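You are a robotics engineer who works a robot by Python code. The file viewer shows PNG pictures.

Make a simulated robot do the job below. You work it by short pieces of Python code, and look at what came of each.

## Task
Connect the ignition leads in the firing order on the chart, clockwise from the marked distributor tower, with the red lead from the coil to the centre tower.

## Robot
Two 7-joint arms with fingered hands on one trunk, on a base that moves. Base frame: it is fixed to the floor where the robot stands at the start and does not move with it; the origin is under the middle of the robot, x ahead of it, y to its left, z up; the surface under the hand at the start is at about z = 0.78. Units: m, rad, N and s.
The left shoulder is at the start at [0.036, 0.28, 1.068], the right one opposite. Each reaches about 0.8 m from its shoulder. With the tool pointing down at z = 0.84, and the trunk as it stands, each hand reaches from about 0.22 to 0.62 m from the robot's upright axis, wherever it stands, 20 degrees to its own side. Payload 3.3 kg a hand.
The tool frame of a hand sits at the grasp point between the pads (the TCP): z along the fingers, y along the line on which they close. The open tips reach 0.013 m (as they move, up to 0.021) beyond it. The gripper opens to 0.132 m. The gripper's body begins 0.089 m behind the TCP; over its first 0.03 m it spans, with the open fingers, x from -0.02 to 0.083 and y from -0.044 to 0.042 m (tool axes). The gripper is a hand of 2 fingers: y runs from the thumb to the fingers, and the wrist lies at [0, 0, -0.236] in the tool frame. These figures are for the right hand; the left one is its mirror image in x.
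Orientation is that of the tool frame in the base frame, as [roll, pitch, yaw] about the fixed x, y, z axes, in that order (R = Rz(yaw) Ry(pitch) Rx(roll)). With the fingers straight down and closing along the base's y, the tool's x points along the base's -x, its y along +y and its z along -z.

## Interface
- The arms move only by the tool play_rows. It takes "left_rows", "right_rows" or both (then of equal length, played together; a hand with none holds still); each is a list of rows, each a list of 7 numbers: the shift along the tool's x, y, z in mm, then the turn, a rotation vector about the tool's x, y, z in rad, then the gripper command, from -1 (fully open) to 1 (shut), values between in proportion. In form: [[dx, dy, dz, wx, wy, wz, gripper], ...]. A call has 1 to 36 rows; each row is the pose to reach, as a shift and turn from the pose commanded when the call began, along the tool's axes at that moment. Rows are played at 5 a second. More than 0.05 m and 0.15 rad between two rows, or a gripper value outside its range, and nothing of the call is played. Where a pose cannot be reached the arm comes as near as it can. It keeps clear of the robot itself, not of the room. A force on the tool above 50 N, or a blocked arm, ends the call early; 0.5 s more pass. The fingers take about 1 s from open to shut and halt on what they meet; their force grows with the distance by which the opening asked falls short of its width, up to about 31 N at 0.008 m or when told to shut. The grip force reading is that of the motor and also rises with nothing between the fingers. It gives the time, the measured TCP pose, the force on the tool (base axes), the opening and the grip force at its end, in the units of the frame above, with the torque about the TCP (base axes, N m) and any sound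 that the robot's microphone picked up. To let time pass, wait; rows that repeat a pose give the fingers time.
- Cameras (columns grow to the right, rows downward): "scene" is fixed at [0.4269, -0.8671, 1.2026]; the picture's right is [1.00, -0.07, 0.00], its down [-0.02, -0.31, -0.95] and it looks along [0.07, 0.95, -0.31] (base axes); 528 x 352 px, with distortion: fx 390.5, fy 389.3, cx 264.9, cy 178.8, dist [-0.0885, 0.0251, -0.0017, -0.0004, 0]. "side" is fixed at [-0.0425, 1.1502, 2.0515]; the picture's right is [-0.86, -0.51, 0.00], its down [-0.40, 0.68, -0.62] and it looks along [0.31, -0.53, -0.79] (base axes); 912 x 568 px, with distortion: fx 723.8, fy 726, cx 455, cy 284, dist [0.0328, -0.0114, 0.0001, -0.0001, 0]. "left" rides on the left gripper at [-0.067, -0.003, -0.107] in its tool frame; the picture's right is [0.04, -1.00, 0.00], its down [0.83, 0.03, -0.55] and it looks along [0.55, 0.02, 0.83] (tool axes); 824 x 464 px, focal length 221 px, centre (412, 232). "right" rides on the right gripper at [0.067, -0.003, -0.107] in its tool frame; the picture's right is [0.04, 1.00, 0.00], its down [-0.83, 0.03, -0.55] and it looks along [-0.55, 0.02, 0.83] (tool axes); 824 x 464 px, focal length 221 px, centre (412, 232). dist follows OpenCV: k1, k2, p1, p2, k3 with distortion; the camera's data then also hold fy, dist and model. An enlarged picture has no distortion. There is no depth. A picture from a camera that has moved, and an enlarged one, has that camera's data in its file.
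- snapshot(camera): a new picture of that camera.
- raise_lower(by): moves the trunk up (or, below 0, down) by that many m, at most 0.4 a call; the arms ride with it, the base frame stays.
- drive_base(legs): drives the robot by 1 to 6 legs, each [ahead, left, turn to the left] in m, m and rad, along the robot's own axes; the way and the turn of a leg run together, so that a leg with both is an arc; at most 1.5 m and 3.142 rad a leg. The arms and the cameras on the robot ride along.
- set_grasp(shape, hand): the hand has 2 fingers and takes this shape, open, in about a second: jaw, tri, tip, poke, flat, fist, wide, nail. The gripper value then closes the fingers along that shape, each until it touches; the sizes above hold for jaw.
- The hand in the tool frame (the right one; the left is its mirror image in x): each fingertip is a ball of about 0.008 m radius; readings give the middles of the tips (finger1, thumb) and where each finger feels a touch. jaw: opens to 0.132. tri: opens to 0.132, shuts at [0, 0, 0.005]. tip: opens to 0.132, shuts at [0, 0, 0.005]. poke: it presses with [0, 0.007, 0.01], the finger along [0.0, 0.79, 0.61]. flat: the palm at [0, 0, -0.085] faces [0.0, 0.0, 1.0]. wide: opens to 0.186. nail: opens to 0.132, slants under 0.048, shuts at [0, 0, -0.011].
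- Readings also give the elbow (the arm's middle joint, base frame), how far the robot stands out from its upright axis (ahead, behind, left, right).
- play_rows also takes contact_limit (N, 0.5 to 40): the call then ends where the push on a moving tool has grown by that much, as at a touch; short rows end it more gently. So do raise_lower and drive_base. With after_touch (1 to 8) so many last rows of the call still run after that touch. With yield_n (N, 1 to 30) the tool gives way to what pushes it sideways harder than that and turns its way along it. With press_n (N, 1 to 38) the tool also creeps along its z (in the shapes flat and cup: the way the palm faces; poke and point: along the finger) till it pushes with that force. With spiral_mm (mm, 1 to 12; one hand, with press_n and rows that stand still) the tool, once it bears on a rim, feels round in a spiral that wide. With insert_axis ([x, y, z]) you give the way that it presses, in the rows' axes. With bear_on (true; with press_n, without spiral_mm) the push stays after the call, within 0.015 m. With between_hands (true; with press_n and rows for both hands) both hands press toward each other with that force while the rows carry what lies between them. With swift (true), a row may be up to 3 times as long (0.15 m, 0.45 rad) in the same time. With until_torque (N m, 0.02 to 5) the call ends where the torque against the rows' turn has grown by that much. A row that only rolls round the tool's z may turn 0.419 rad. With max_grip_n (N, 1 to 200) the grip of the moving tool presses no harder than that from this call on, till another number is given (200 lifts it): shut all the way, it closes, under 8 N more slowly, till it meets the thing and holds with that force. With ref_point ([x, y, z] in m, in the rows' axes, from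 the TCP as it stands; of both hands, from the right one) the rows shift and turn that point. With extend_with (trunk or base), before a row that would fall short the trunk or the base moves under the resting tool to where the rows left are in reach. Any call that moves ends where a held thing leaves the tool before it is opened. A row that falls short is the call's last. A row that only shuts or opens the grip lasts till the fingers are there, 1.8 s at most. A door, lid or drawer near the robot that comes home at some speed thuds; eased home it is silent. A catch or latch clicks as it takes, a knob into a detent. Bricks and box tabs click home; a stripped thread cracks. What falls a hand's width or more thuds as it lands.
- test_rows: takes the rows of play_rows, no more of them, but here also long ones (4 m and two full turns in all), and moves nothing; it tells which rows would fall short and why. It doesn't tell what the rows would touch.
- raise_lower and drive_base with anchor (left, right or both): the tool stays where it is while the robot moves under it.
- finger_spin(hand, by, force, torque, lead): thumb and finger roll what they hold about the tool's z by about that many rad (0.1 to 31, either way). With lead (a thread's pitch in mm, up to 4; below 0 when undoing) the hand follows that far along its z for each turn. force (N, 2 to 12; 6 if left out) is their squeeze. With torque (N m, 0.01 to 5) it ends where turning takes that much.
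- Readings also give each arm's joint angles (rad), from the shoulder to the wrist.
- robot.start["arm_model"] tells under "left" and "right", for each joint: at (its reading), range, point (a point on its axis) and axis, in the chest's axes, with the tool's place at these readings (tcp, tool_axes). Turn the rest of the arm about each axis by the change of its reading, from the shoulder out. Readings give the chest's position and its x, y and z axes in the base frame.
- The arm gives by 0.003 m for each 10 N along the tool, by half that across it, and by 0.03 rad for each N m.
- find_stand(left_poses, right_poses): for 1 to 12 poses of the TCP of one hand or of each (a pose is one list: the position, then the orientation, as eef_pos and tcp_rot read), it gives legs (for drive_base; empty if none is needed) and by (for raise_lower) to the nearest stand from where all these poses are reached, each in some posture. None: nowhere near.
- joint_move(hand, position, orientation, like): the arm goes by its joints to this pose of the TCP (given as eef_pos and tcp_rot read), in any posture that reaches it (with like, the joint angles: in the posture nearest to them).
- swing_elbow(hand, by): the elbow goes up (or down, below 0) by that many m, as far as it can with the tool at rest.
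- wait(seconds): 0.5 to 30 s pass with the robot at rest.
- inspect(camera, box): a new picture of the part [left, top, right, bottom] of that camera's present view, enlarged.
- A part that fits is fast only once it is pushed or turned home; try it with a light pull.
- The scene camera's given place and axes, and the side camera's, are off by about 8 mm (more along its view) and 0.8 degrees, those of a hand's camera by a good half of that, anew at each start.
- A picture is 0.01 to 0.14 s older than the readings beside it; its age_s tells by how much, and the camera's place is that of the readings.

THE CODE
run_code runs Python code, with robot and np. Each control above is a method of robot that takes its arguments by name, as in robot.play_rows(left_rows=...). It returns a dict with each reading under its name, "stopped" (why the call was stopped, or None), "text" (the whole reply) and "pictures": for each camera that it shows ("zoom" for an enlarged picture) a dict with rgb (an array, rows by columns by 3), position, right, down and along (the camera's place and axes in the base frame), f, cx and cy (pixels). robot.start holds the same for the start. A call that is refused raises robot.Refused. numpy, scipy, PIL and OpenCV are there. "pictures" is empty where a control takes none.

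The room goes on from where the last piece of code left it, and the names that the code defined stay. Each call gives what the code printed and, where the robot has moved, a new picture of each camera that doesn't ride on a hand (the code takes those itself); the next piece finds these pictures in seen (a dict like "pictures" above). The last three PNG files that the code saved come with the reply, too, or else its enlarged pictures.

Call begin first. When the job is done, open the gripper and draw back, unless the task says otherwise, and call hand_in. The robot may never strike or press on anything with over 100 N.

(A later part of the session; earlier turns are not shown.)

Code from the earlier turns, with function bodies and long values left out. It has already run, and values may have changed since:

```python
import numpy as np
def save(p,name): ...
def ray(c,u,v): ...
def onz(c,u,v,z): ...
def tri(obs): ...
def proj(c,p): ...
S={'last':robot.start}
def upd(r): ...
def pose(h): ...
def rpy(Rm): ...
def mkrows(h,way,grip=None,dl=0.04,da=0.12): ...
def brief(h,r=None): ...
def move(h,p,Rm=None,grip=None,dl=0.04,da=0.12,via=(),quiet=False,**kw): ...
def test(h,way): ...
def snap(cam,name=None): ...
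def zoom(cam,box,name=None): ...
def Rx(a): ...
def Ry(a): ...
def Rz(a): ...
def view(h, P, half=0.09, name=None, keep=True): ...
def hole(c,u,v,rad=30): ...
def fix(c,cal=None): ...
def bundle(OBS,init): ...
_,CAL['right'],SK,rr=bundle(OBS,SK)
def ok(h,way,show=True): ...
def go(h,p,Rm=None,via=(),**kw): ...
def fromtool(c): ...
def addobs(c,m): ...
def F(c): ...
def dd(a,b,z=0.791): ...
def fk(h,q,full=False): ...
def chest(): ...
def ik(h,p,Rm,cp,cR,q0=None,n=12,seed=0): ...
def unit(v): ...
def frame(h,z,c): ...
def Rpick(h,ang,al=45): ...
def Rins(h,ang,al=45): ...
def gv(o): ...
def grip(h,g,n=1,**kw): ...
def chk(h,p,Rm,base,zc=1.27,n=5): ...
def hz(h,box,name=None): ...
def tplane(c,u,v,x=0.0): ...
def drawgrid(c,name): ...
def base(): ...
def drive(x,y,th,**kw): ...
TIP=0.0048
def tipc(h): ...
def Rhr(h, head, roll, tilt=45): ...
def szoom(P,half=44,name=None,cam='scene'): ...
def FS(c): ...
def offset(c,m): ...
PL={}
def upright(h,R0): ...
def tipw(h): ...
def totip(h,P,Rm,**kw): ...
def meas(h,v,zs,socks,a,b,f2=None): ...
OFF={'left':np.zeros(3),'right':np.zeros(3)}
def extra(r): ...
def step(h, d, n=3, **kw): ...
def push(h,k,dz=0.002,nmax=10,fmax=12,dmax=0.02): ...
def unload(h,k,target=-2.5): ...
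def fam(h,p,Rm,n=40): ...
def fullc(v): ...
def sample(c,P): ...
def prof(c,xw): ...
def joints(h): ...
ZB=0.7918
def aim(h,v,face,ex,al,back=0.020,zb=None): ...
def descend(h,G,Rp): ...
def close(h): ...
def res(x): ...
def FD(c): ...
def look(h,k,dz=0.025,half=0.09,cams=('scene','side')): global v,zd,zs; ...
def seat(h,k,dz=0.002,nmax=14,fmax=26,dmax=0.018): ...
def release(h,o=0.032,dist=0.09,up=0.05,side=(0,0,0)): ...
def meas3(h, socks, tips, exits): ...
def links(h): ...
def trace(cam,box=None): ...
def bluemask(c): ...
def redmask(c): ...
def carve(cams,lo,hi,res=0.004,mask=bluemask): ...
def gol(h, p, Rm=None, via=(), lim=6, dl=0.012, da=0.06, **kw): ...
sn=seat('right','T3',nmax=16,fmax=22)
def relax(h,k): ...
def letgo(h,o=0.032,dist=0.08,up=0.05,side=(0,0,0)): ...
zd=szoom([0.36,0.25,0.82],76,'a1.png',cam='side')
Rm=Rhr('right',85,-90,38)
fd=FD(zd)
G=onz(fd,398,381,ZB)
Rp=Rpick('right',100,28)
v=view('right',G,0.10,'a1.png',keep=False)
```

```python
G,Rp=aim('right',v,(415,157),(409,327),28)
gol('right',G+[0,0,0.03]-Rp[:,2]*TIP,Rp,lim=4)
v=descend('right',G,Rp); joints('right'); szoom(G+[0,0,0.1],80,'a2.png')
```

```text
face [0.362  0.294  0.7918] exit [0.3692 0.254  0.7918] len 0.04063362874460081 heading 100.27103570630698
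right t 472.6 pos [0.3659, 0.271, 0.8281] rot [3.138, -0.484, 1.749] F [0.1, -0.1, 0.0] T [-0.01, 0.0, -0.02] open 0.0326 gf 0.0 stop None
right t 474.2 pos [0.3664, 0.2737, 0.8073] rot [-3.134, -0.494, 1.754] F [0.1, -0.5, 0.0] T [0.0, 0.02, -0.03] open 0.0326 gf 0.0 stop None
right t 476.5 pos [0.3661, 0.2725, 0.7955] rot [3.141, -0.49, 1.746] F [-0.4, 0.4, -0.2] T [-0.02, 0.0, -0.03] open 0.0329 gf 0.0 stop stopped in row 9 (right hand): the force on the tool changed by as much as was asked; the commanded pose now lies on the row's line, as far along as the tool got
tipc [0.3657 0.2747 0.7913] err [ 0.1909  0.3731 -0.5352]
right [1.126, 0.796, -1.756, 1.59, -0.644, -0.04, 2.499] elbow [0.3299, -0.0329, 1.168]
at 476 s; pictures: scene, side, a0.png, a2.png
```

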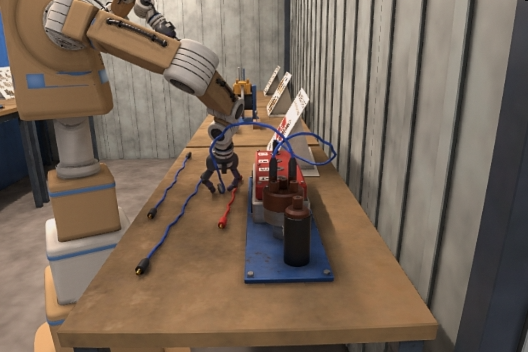

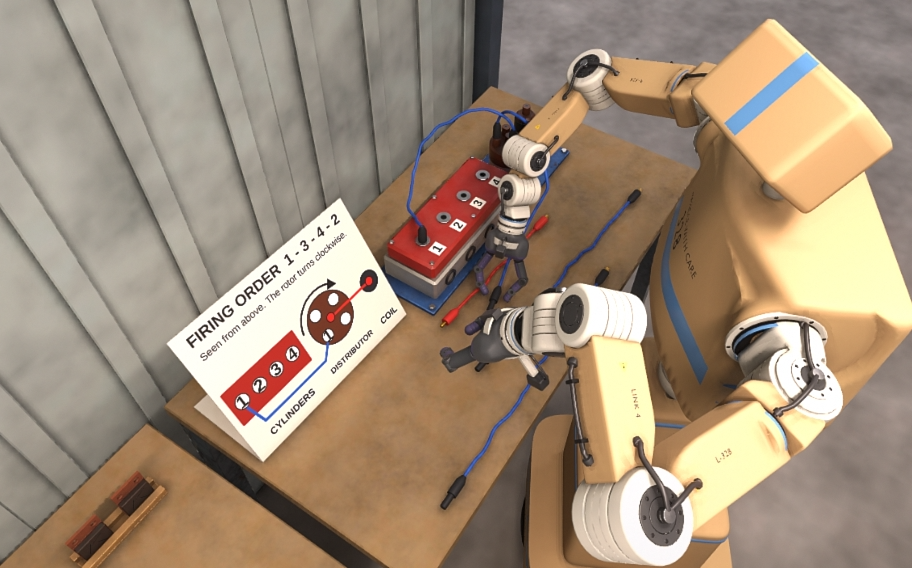

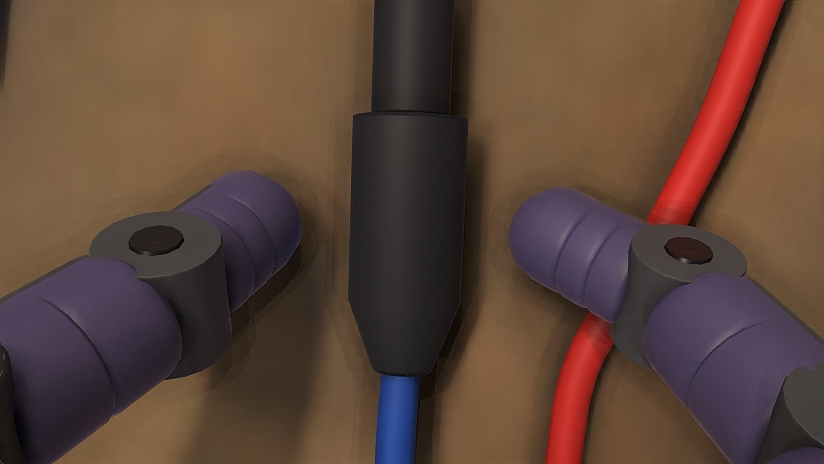

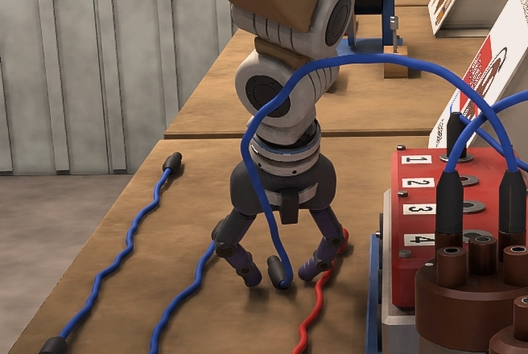

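```python
close('right')
p,Rm=pose('right')
way=[(p+[0.0,0.005,0.03],Rm),([0.38,0.32,0.92],Rhr('right',95,-10,32)),([0.42,0.30,1.0],Rhr('right',82,-60,42)),([0.49,0.28,1.04],Rhr('right',55,-120,50)),([0.55,0.22,1.03],Rhr('right',20,-180,58))]
gol('right',*way[4],via=way[:4],lim=4,da=0.1); joints('right')
PL['right']=dict(tip=np.array([0.0415,0.0,0.030]),ax=np.array([0.883,0,0.469]))
Ri=Rins('right',8,28)
gol('right',SK['c3']+OFF['right']+[0,0,0.022]-Ri@PL['right']['tip'],Ri,via=[(SK['c3']+[0.02,0.02,0.11],Ri)],lim=4); joints('right')
look('right','c3',0.045,0.11)
```

```text
right t 478.2 pos [0.3656, 0.2719, 0.795] rot [3.141, -0.492, 1.746] F [-1.2, -0.8, -0.5] T [0.01, -0.01, 0.0] open 0.0211 gf 0.0 stop None
  tips [[0.0004, 0.0194, 0.0055], [-0.0002, -0.0188, 0.0056]]
right t 479.4 pos [0.3655, 0.2719, 0.7949] rot [3.141, -0.492, 1.746] F [0.2, -0.3, 0.2] T [-0.02, -0.01, -0.03] open 0.013 gf 31.1 stop None
  tips [[-0.0006, 0.0153, 0.0048], [0.0001, -0.0132, 0.0041]]
[[0.0, 0.011, 0.0044], [0.0002, -0.0087, 0.0046]]
right t 497.6 pos [0.549, 0.2182, 1.0303] rot [-3.13, 1.015, -2.787] F [-0.1, -0.1, -0.9] T [0.0, -0.03, -0.02] open 0.0134 gf 30.8 stop None
right [1.566, 1.03, -1.815, 2.101, -0.663, -1.004, 0.731] elbow [0.3268, -0.0875, 1.2555]
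right t 503.2 pos [0.5225, 0.1375, 0.9676] rot [3.133, 1.082, -3.009] F [0.0, -0.2, -0.7] T [0.02, -0.02, -0.01] open 0.0132 gf 31.0 stop None
right [1.55, 0.99, -2.581, 2.149, 0.92, -1.248, -0.141] elbow [0.3248, -0.0868, 1.2334]
hand: hole [408.0582  40.6866] tip [403.8009 142.9968]
scene: hole [287.9825 261.6273] tip [290.1403 210.5596]
side: hole [447.8609 378.6057] tip [446.9335 332.3291]
at 503 s; pictures: scene, side, a0.png, a1.png, a2.png
```

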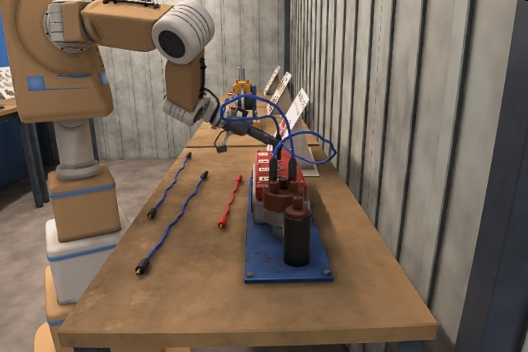

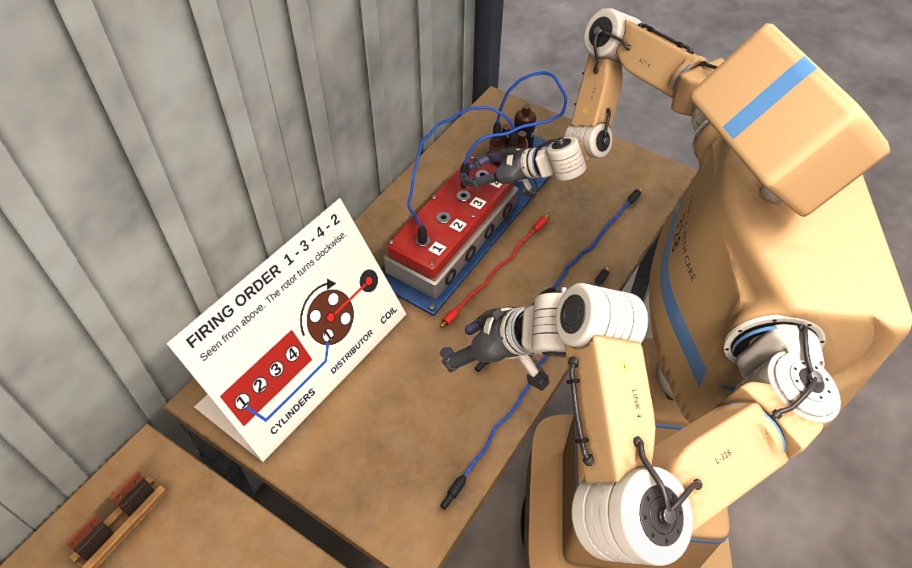

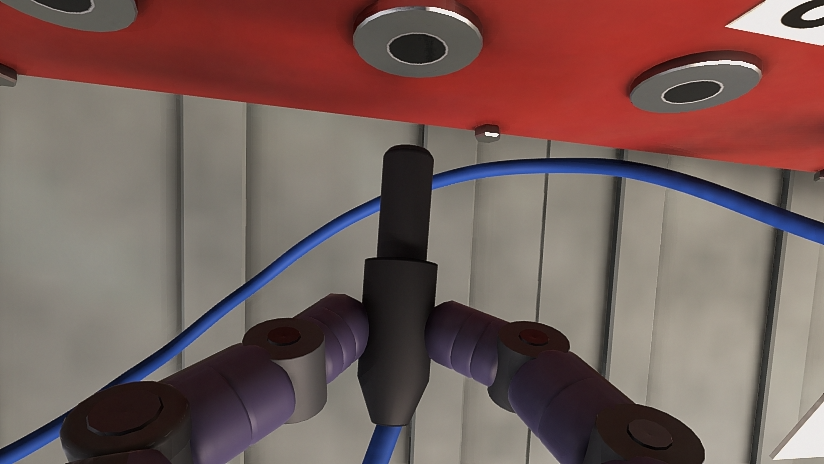

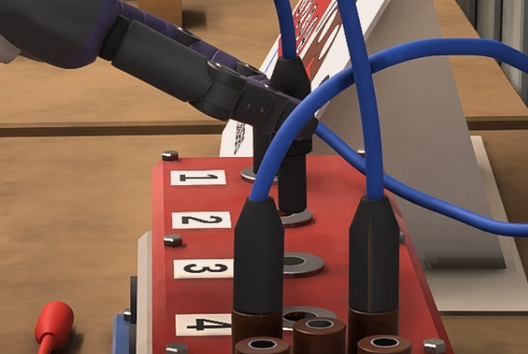

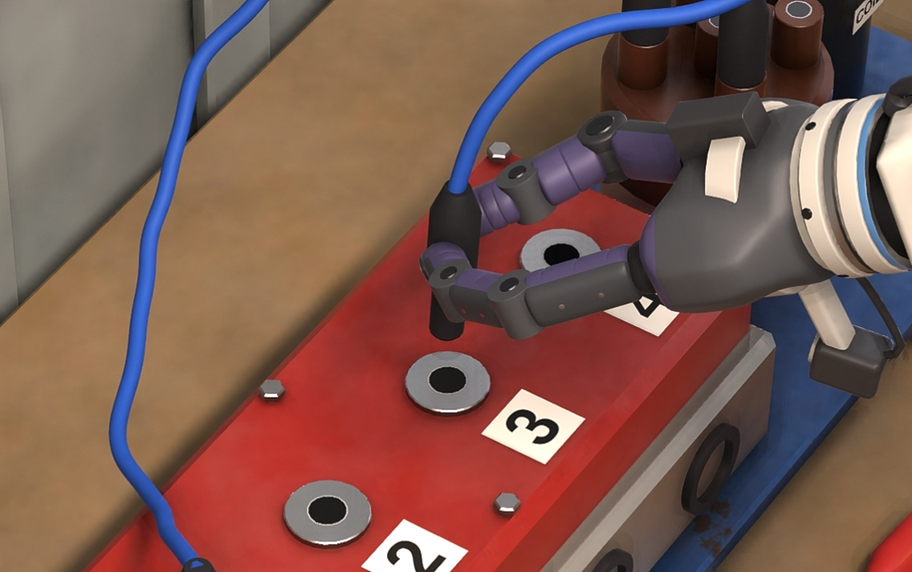

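```python
gol('right',[0.57,0.20,1.02],Rins('right',55,36),via=[([0.54,0.17,1.0],Rins('right',25,30))],lim=4); joints('right')
szoom([0.53,0.05,1.08],90,'a0.png')
gol('right',SK['c3']+[0.0,0.005,0.09],Rins('right',45,32),lim=4); joints('right')
szoom([0.53,0.05,1.08],90,'a1.png'); szoom([0.53,0.05,1.05],130,'a2.png',cam='side')
```

```text
right t 508.1 pos [0.5714, 0.2007, 1.0191] rot [-3.139, 0.938, -2.178] F [-0.3, -0.5, 0.2] T [0.01, -0.01, -0.04] open 0.014 gf 30.5 stop None
right [1.751, 1.225, -2.077, 1.738, -0.281, 0.016, -0.016] elbow [0.2933, -0.1364, 1.2685]
right t 512.4 pos [0.5255, 0.1447, 0.9862] rot [3.134, 1.009, -2.366] F [0.7, -0.1, -0.2] T [0.05, 0.01, -0.01] open 0.014 gf 31.5 stop None
right [1.583, 1.464, -2.129, 2.002, -0.016, -0.232, -0.117] elbow [0.2413, -0.1827, 1.2462]
at 513 s; pictures: scene, side, a0.png, a1.png, a2.png
```

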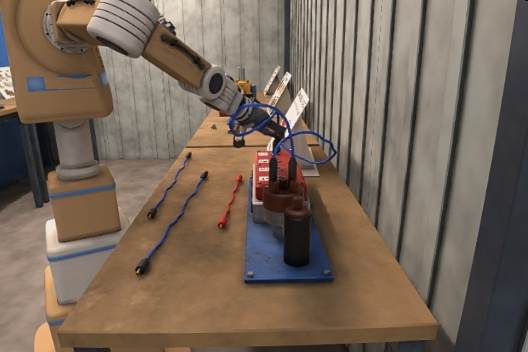

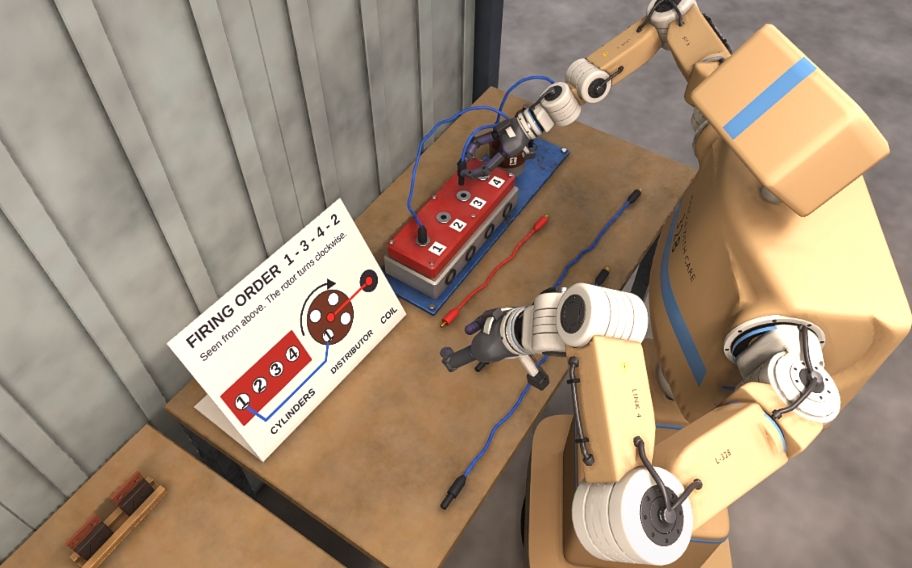

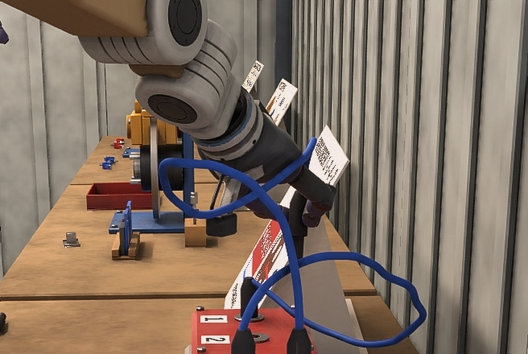

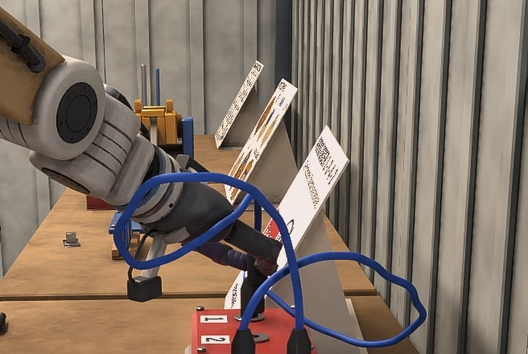

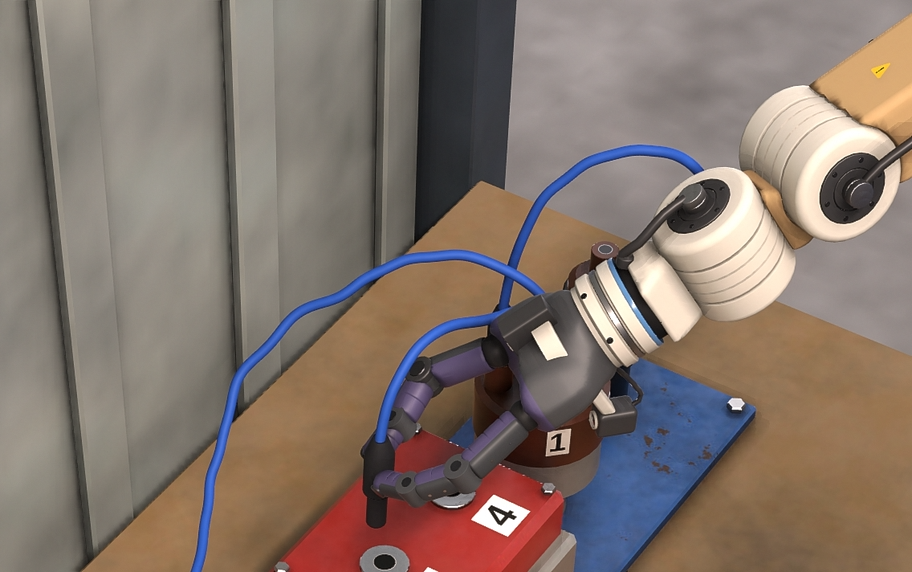

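```python
gol('right',[0.54,0.22,1.06],Rins('right',10,35),lim=4); joints('right')
drive(-0.05,0.45,5,anchor='right',contact_limit=5); joints('right')
way=[([0.58,0.25,1.09],Rins('right',-20,50)),([0.62,0.22,1.07],Rins('right',-40,50))]
print(ok('right',way+[(SK['c3']+[0,0,0.08],Rins('right',-35,32)),(SK['c3']+[0,0,0.02],Rins('right',-35,30))]))
szoom([0.53,0.05,1.08],90,'a1.png'); szoom([0.53,0.05,1.05],130,'a2.png',cam='side')
```

```text
right t 517.6 pos [0.5383, 0.2203, 1.0588] rot [-3.139, 0.964, -2.961] F [0.9, -0.3, 0.4] T [0.05, -0.01, 0.03] open 0.0134 gf 30.8 stop None
right [1.873, 0.705, -1.998, 2.105, -1.333, -0.892, 1.662] elbow [0.3517, -0.0013, 1.3265]
base [-0.0536, 0.4505, 0.089] stop None L [0.361, 0.6684, 1.1799] R [0.5389, 0.2219, 1.0603]
right [1.805, 0.864, -1.97, 1.936, -0.641, -0.695, 0.728] elbow [0.2187, -0.0086, 1.299]
True
at 524 s; pictures: scene, side, a1.png, a2.png
```

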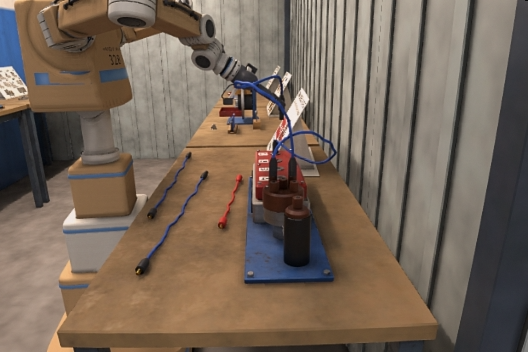

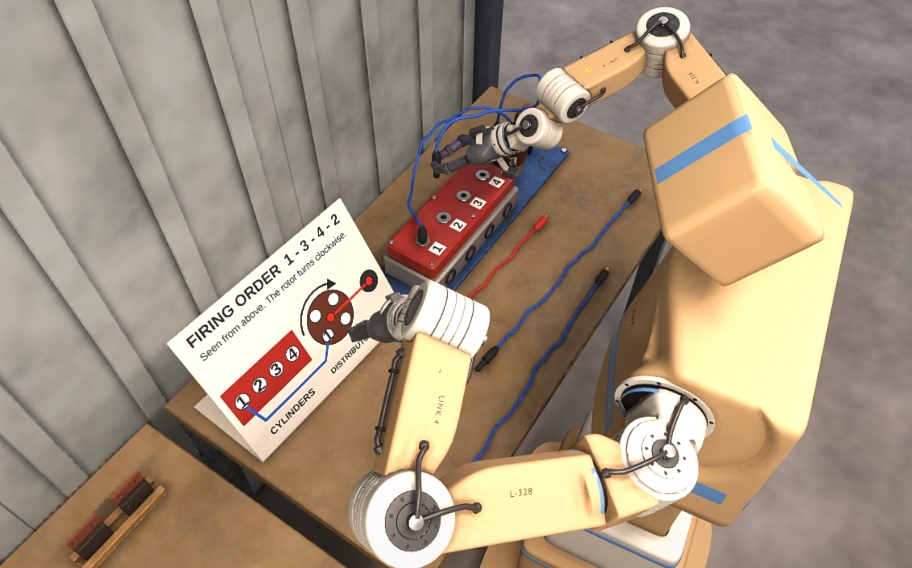

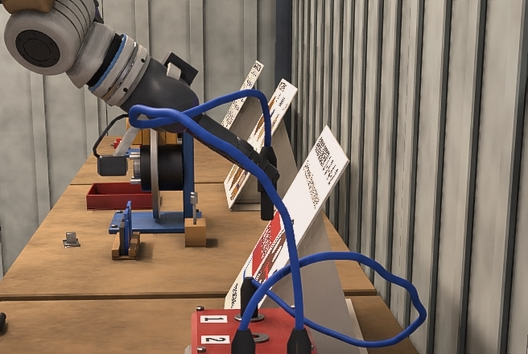

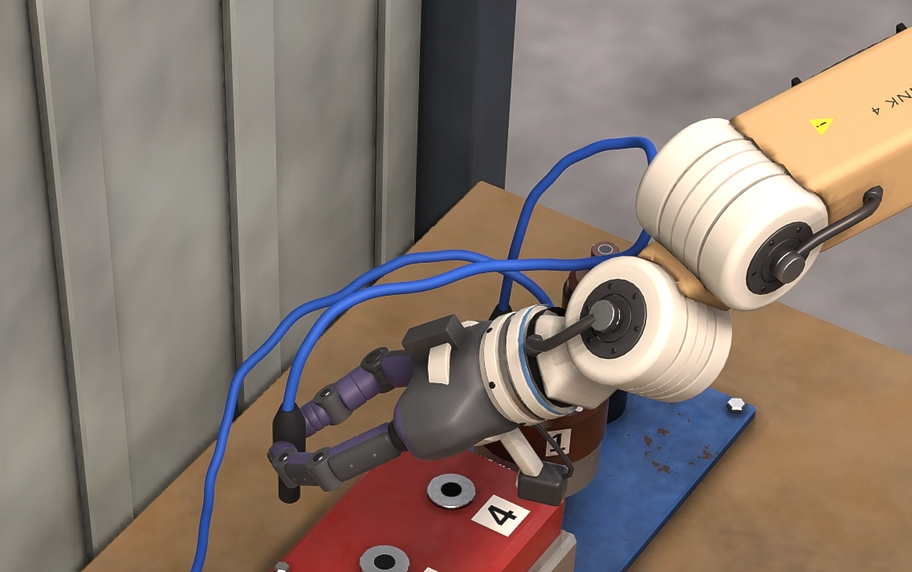

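```python
gol('right',[0.65,0.24,1.09],Rins('right',-35,60),via=way[:1],lim=4); joints('right')
szoom([0.57,0.05,1.08],90,'a1.png'); szoom([0.57,0.1,1.05],130,'a2.png',cam='side')
```

```text
right hand would fall short: row 2 (row 2: the arm can't take that pose from this posture; short by 0.032 m and 0.14 rad; no clear posture reaches the last pose from here; it does with the base 0.1 m ahead and 0.0 to the left; it does with the tool turned by [0.017, -0.244, 0.087] rad about the base axes; with extend_with the robot looks for a place from which the rows are in reach)
right fingertips at the last pose, as now bent (base frame): [[0.659, 0.252, 1.086], [0.644, 0.23, 1.086]]
Traceback (most recent call last):
  File "code107", line 2, in <module>
    gol('right',[0.65,0.24,1.09],Rins('right',-35,60),via=way[:1],lim=4); joints('right')
    ~~~^^^^^^^^^^^^^^^^^^^^^^^^^^^^^^^^^^^^^^^^^^^^^^^^^^^^^^^^^^^^^^^^^
  File "code93", line 5, in gol
    if not ok(h,[(q,Rq)]): raise RuntimeError('not reachable')
                           ^^^^^^^^^^^^^^^^^^^^^^^^^^^^^^^^^^^
RuntimeError: not reachable
at 528 s; pictures: scene, side
```

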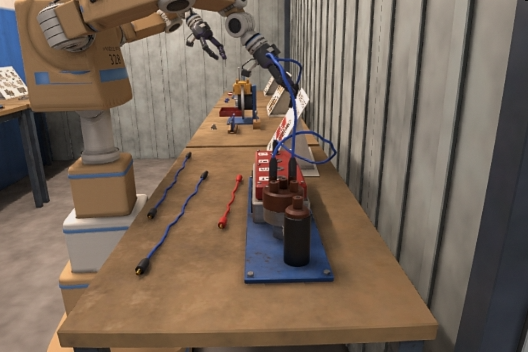

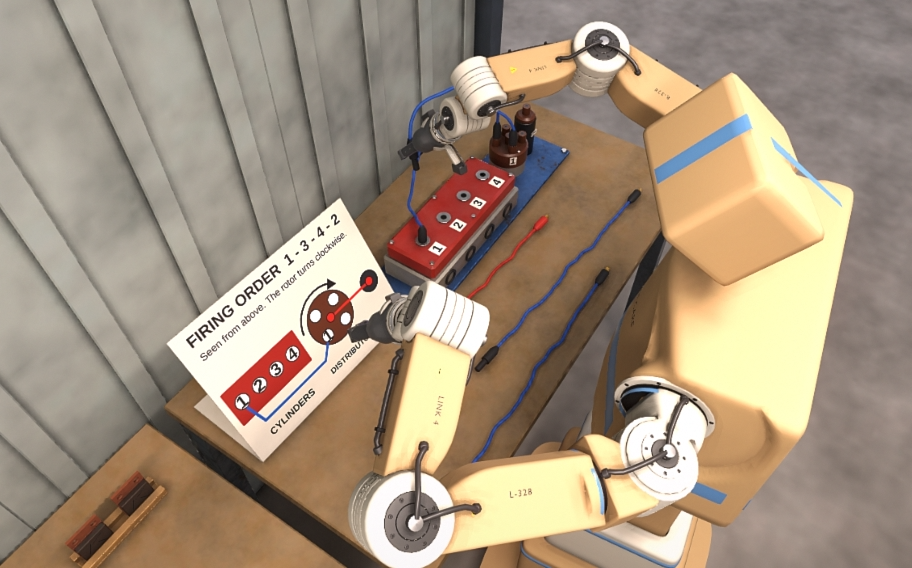

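```python
drive(0.0,0.45,5,contact_limit=5); joints('right')
for q,Rq in (([0.64,0.22,1.06],Rins('right',-40,60)),([0.63,0.22,1.06],Rins('right',-40,55)),([0.62,0.21,1.06],Rins('right',-35,55))):
    if ok('right',[(q,Rq)],False): break
gol('right',q,Rq,lim=4); joints('right')
szoom([0.57,0.05,1.08],90,'a1.png'); szoom([0.57,0.1,1.05],130,'a2.png',cam='side')
```

```text
base [0.0001, 0.4494, 0.083] stop None L [0.4141, 0.6679, 1.1794] R [0.6324, 0.2509, 1.0904]
right [1.892, 0.234, -1.888, 1.189, -1.319, -0.318, 1.37] elbow [0.3269, 0.1561, 1.348]
right t 532.7 pos [0.642, 0.2193, 1.0588] rot [-3.141, 0.528, 2.447] F [-0.5, 0.5, -0.1] T [0.0, -0.01, -0.06] open 0.0139 gf 31.4 stop None
right [1.789, -0.141, -2.388, 0.367, -1.292, 0.349, 1.354] elbow [0.3235, 0.2582, 1.3033]
at 533 s; pictures: scene, side, a1.png, a2.png
```

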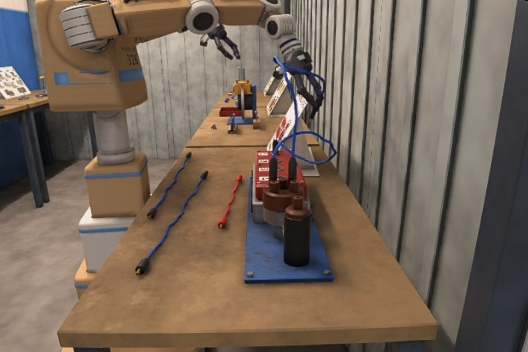

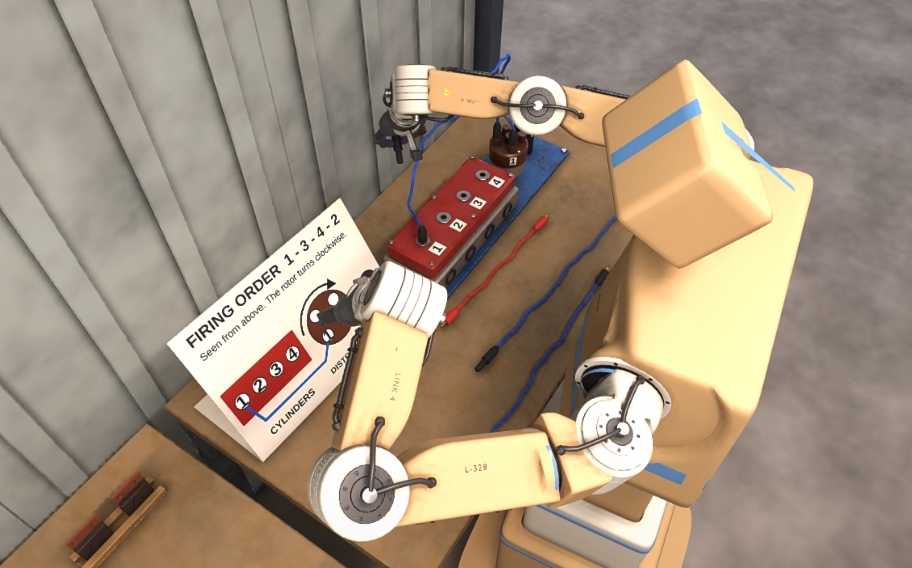

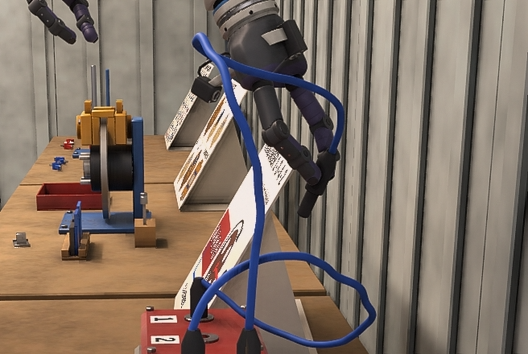

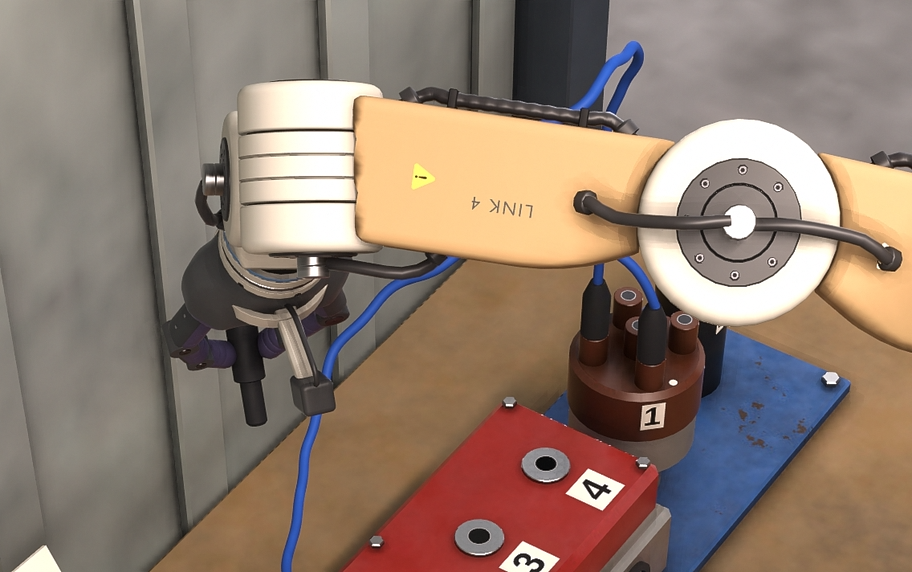

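```python
Ri=Rins('right',-30,29)
print(ok('right',[([0.57,0.17,1.02],Rins('right',-35,42)),(SK['c3']+[0,0,0.075],Ri),(SK['c3']+[0,0,0.018],Ri)]))
gol('right',SK['c3']+OFF['right']+[0,0,0.025]-Ri@PL['right']['tip'],Ri,via=[([0.57,0.17,1.02],Rins('right',-35,42))],lim=4); joints('right')
look('right','c3',0.045,0.11)
```

```text
True
right hand would fall short: row 1 (row 1: joint 3, 5 at its end (1 is at the shoulder); short by 0.003 m and 0.017 rad; another posture of the arm reaches the last pose; with extend_with the robot looks for a place from which the rows are in reach)
right fingertips at the last pose, as now bent (base frame): [[0.534, 0.153, 0.968], [0.52, 0.129, 0.967]]
Traceback (most recent call last):
  File "code109", line 4, in <module>
    gol('right',SK['c3']+OFF['right']+[0,0,0.025]-Ri@PL['right']['tip'],Ri,via=[([0.57,0.17,1.02],Rins('right',-35,42))],lim=4); joints('right')
    ~~~^^^^^^^^^^^^^^^^^^^^^^^^^^^^^^^^^^^^^^^^^^^^^^^^^^^^^^^^^^^^^^^^^^^^^^^^^^^^^^^^^^^^^^^^^^^^^^^^^^^^^^^^^^^^^^^^^^^^^^^^
  File "code93", line 5, in gol
    if not ok(h,[(q,Rq)]): raise RuntimeError('not reachable')
                           ^^^^^^^^^^^^^^^^^^^^^^^^^^^^^^^^^^^
RuntimeError: not reachable
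at 538 s; pictures: scene, side
```

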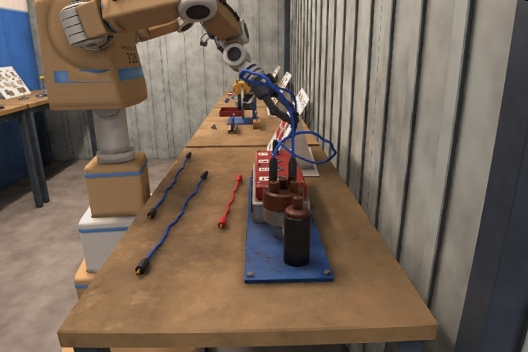

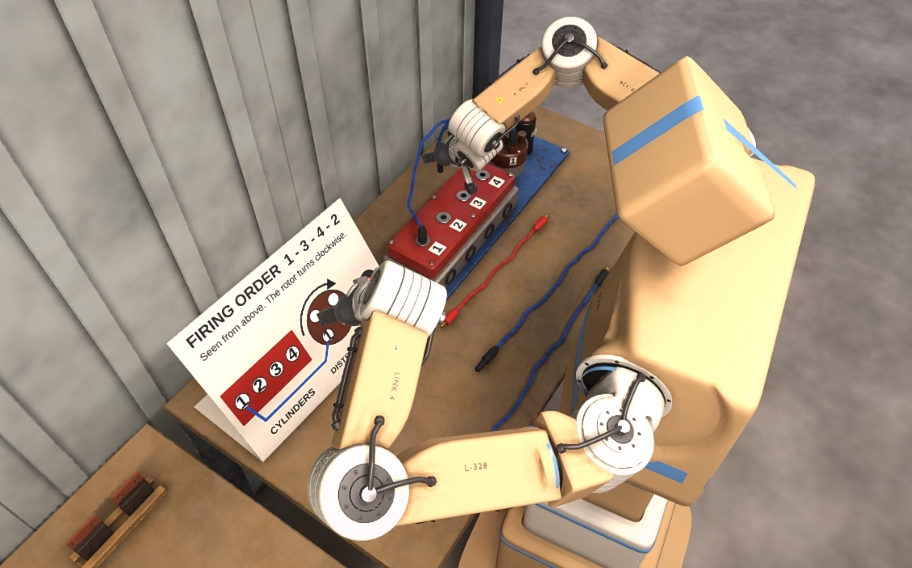

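```python
joints('right')
drive(-0.08,0.50,0,anchor='right',contact_limit=5); joints('right')
for hh in (-30,-20):
    Ri=Rins('right',hh,29)
    print(hh,ok('right',[(SK['c3']+[0,0,0.075],Ri),(SK['c3']+[0,0,0.018],Ri)]))
for e,q,m in fam('right',SK['c3']+[0,0,0.02],Rins('right',-25,29))[:30:3]: print(e.round(2),q.round(2),round(m,2))
```

```text
right [1.831, 0.312, -2.105, 1.592, -1.452, -0.536, 2.028] elbow [0.3295, 0.1312, 1.3224]
base [-0.0806, 0.5022, 0.006] stop None L [0.3504, 0.6824, 1.1799] R [0.5701, 0.1705, 1.0216]
right [1.752, 0.195, -2.185, 1.002, -1.07, -0.384, 1.47] elbow [0.2354, 0.1912, 1.3012]
-30 True
-20 True
[0.22 0.13 1.24] [ 1.54  0.4  -2.37  1.37 -0.61 -0.95  1.41] 0.19
[0.19 0.08 1.2 ] [ 1.33  0.6  -1.97  1.4  -0.39 -1.08  0.86] 0.6
[0.17 0.06 1.16] [ 1.14  0.66 -1.71  1.42 -0.16 -1.13  0.46] 0.86
[0.14 0.06 1.12] [ 0.93  0.66 -1.44  1.42  0.13 -1.13  0.02] 0.88
[0.14 0.07 1.11] [ 0.85  0.64 -1.33  1.41  0.24 -1.12 -0.16] 0.89
[0.13 0.08 1.09] [ 0.76  0.61 -1.2   1.41  0.35 -1.09 -0.35] 0.91
[0.11 0.1  1.06] [ 0.61  0.5  -0.95  1.39  0.53 -1.02 -0.71] 0.9
[0.1  0.11 1.05] [ 0.56  0.45 -0.85  1.38  0.58 -0.99 -0.85] 0.85
[0.09 0.32 1.04] [ 0.49 -0.4   0.46  1.4   0.43 -0.47 -2.2 ] 0.0
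[0.09 0.32 1.04] [ 0.49 -0.4   0.46  1.4   0.44 -0.47 -2.2 ] 0.0
at 541 s; pictures: scene, side
```

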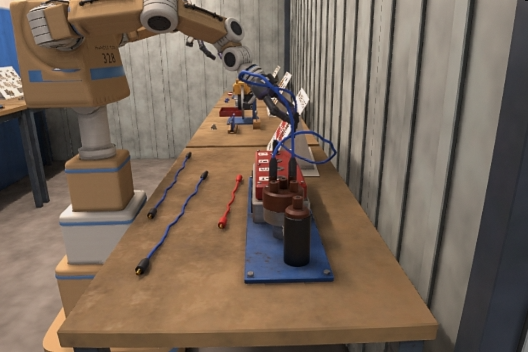

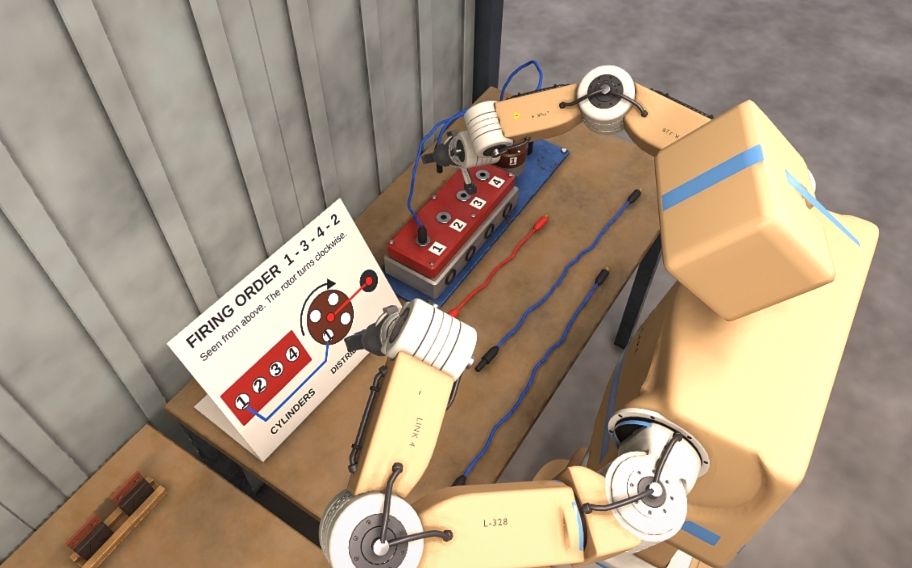

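```python
Ri=Rins('right',-28,29)
gol('right',SK['c3']+OFF['right']+[0,0,0.025]-Ri@PL['right']['tip'],Ri,lim=4); joints('right')
look('right','c3',0.045,0.11)
```

```text
right t 544.8 pos [0.5237, 0.1404, 0.9682] rot [3.14, 1.066, 2.652] F [0.7, 0.8, 0.5] T [0.03, -0.01, -0.05] open 0.0136 gf 31.0 stop None
right [1.611, 0.443, -2.215, 1.468, -0.897, -0.979, 1.517] elbow [0.2207, 0.1195, 1.2656]
hand: hole [421.0768  35.3036] tip [413.6944 141.25  ]
scene: hole [287.9825 261.6273] tip [289.9283 210.2066]
side: hole [447.8609 378.6057] tip [449.0462 329.7087]
at 545 s; pictures: scene, side, a0.png, a1.png, a2.png
```

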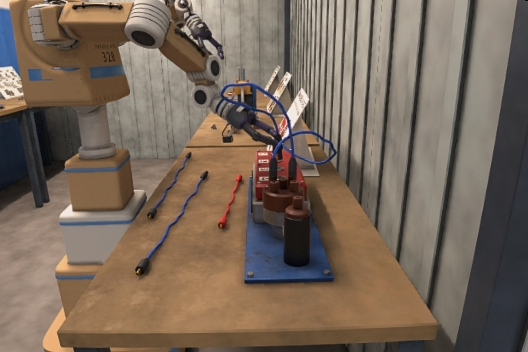

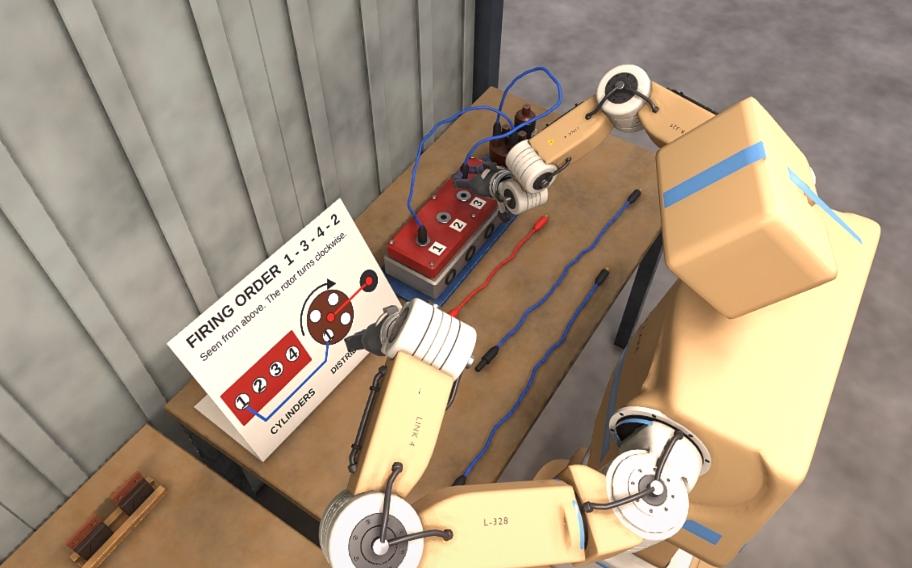

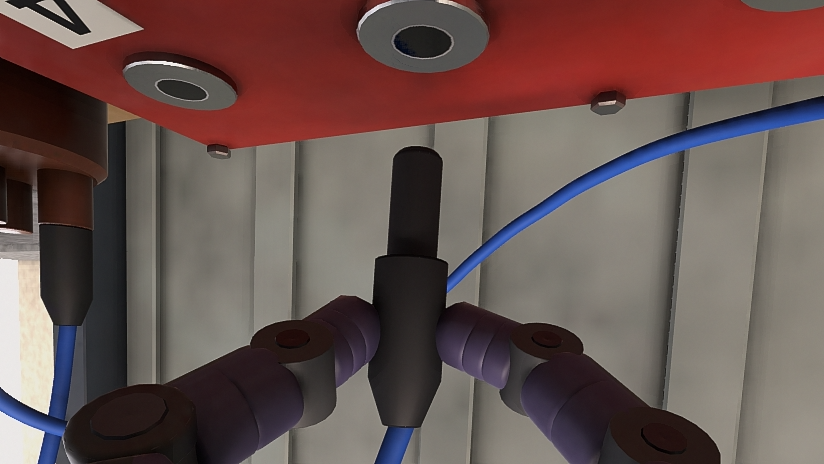

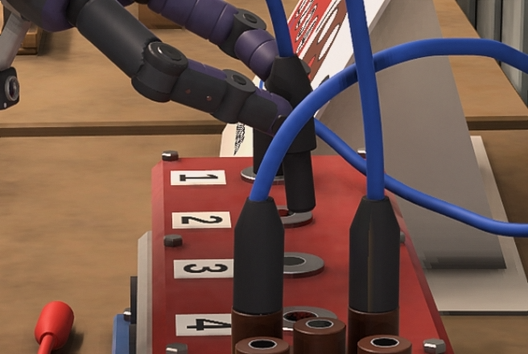

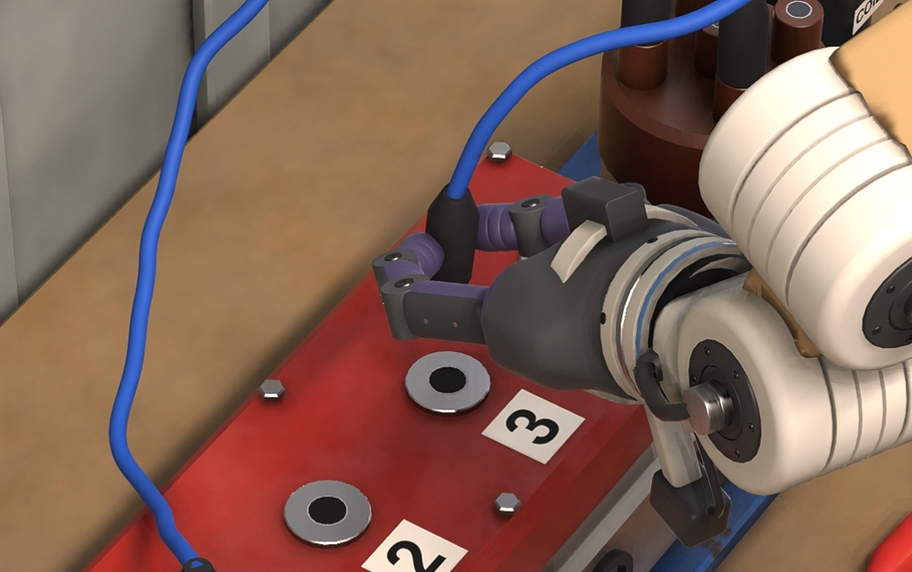

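```python
tip=meas3('right',dict(c3=(423,41),c4=(182,90)),dict(h=(417,155),s=(301,208)),dict(h=(402,424),s=(288,59),d=(457,191)))
Ri=upright('right',pose('right')[1])
totip('right',SK['c3']+OFF['right']+[0,0,0.005],Ri,dl=0.006,da=0.04)
look('right','c3',0.03,0.10)
```

```text
off [ 0.0031  0.0002 -0.0017] tip [0.531  0.136  0.9209] axis [ 0.0874 -0.0234 -0.9959] len 0.0688 res [ 0.1  0.1  0.4  0.5 -0.7 -0.2  0.6  0.2  0.4 -0.3  0.8 -0.5 -0.5 -0.1 -1.2 -0.7  0.5] 
 tool {'tip': array([0.0375, 0.0012, 0.0334]), 'ax': array([0.8291, 0.0195, 0.5588])}
right t 546.1 pos [0.5222, 0.1417, 0.9488] rot [-3.103, 0.981, 2.691] F [-1.1, -0.3, -0.9] T [0.0, -0.04, -0.01] open 0.0136 gf 30.9 stop None
hand: hole [420.3178  99.7044] tip [416.615  120.1207]
scene: hole [288.1881 228.3046] tip [287.061  218.1859]
side: hole [447.8609 348.6057] tip [449.86   339.3901]
at 546 s; pictures: scene, side, a0.png, a1.png, a2.png
```

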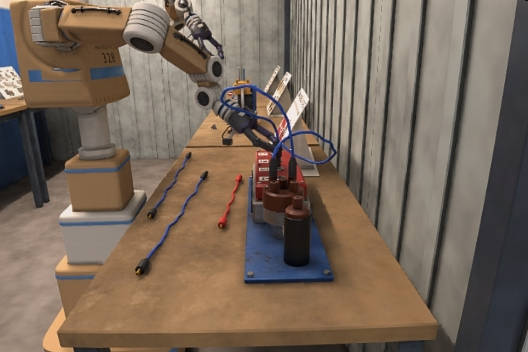

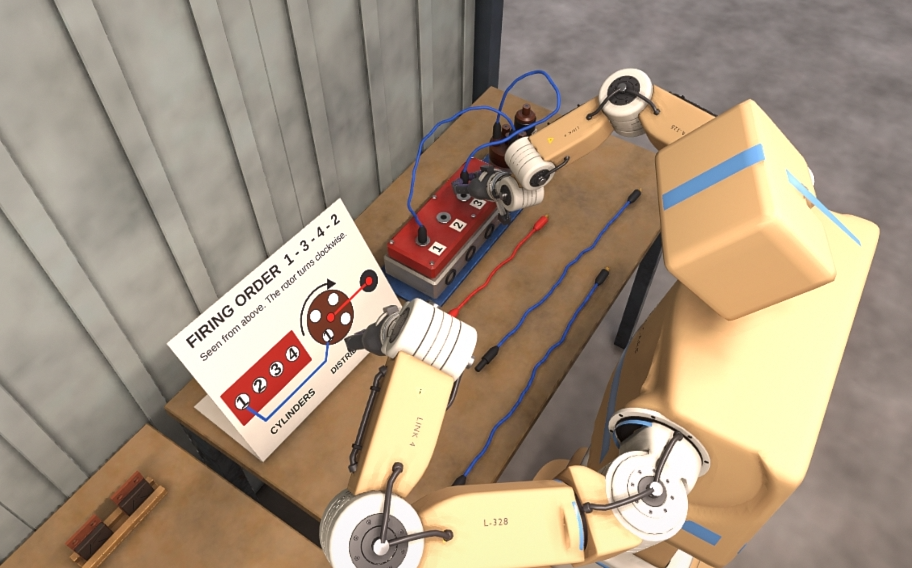

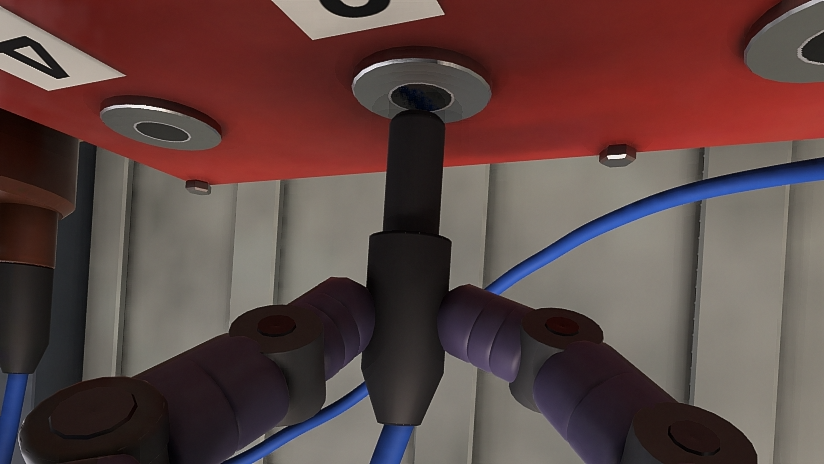

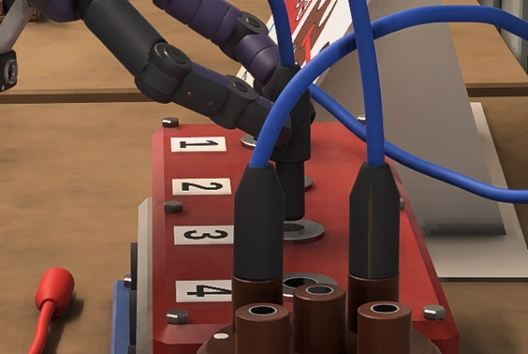

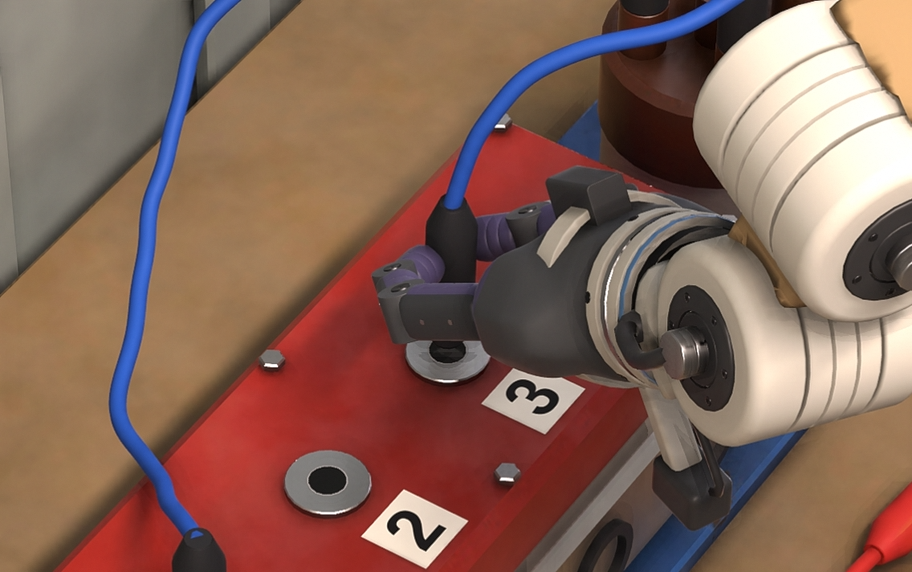

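```python
r=step('right',[0.0,0.0008,-0.003])
r=push('right','c3',0.002,12,7,0.016)
d=(SK['c3']+OFF['right']-tipw('right'))[2]
sn=False
if d>0.012:
    sn=seat('right','c3',dmax=0.032,nmax=16)
    if sn: relax('right','c3')
look('right','c3',0.02,0.10,cams=('scene',))
```

```text
[ 0.6 -1.7  0.2] [ 0.16 -0.37 -0.23] 0.0136 None []
[ 1.6 -0.4  0.6] [-0.62 -0.26  0.12] 0.0136 None []
[ 0.4 -1.3  4.3] [-0.2  -0.27 -0.23] 0.0136 None []
[ 1.5 -1.4  6.6] [-0.35 -0.37  0.02] 0.0136 None []
[ 0.7 -0.6  8.7] [-0.36 -0.9  -0.51] 0.0136 None []
[-0.2 -2.   9.6] [-0.79 -1.33  2.14] 0.0137 None []
[ 0.8 -2.2 10.5] [-0.37 -0.87  3.53] 0.0137 None []
[ 0.7 -2.3 14.2] [-0.37 -0.9   3.43] 0.0137 None []
[ 1.2 -1.2 14. ] [ 0.32 -0.54  3.81] 0.0137 None []
[ 2.8 -1.5 16.9] [ 0.21 -1.55  5.99] 0.0137 None []
[ 0.4 -0.8 17.4] [-0.25 -1.32  7.25] 0.0137 None []
[ 2.3 -0.7 19.2] [ 0.02 -0.42  9.17] 0.0138 None []
[ 0.6 -1.8 19.2] [-1.05 -0.81 11.87] 0.0138 None []
[ 0.1 -0.4 22.3] [-0.01 -1.11 10.25] 0.0139 None []
[ 0.4 -0.6 26. ] [-1.03 -0.63 10.07] 0.0138 None []
[ 1.2 -0.7 27. ] [ 0.11 -0.95 10.85] 0.0138 None []
[ 0.2 -1.7 28.1] [ 0.72 -1.   11.05] 0.0138 None ['heard: snap']
[-0.1 -1.7 28.6] [ 0.17 -1.07 14.4 ] 0.0138 None []
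[ 0.3 -1.8 28.2] [1.14, -0.77, 7.91] []
[ 0.3 -1.8 28. ] [2.01, -0.75, 5.11] []
[ 0.5 -1.7 28. ] [3.08, -0.87, 2.38] []
hand: hole [405.7812 150.5718] tip [419.115   27.8207]
scene: hole [288.0344 207.4031] tip [286.0445 265.3189]
at 562 s; pictures: scene, side, a0.png, a1.png
```

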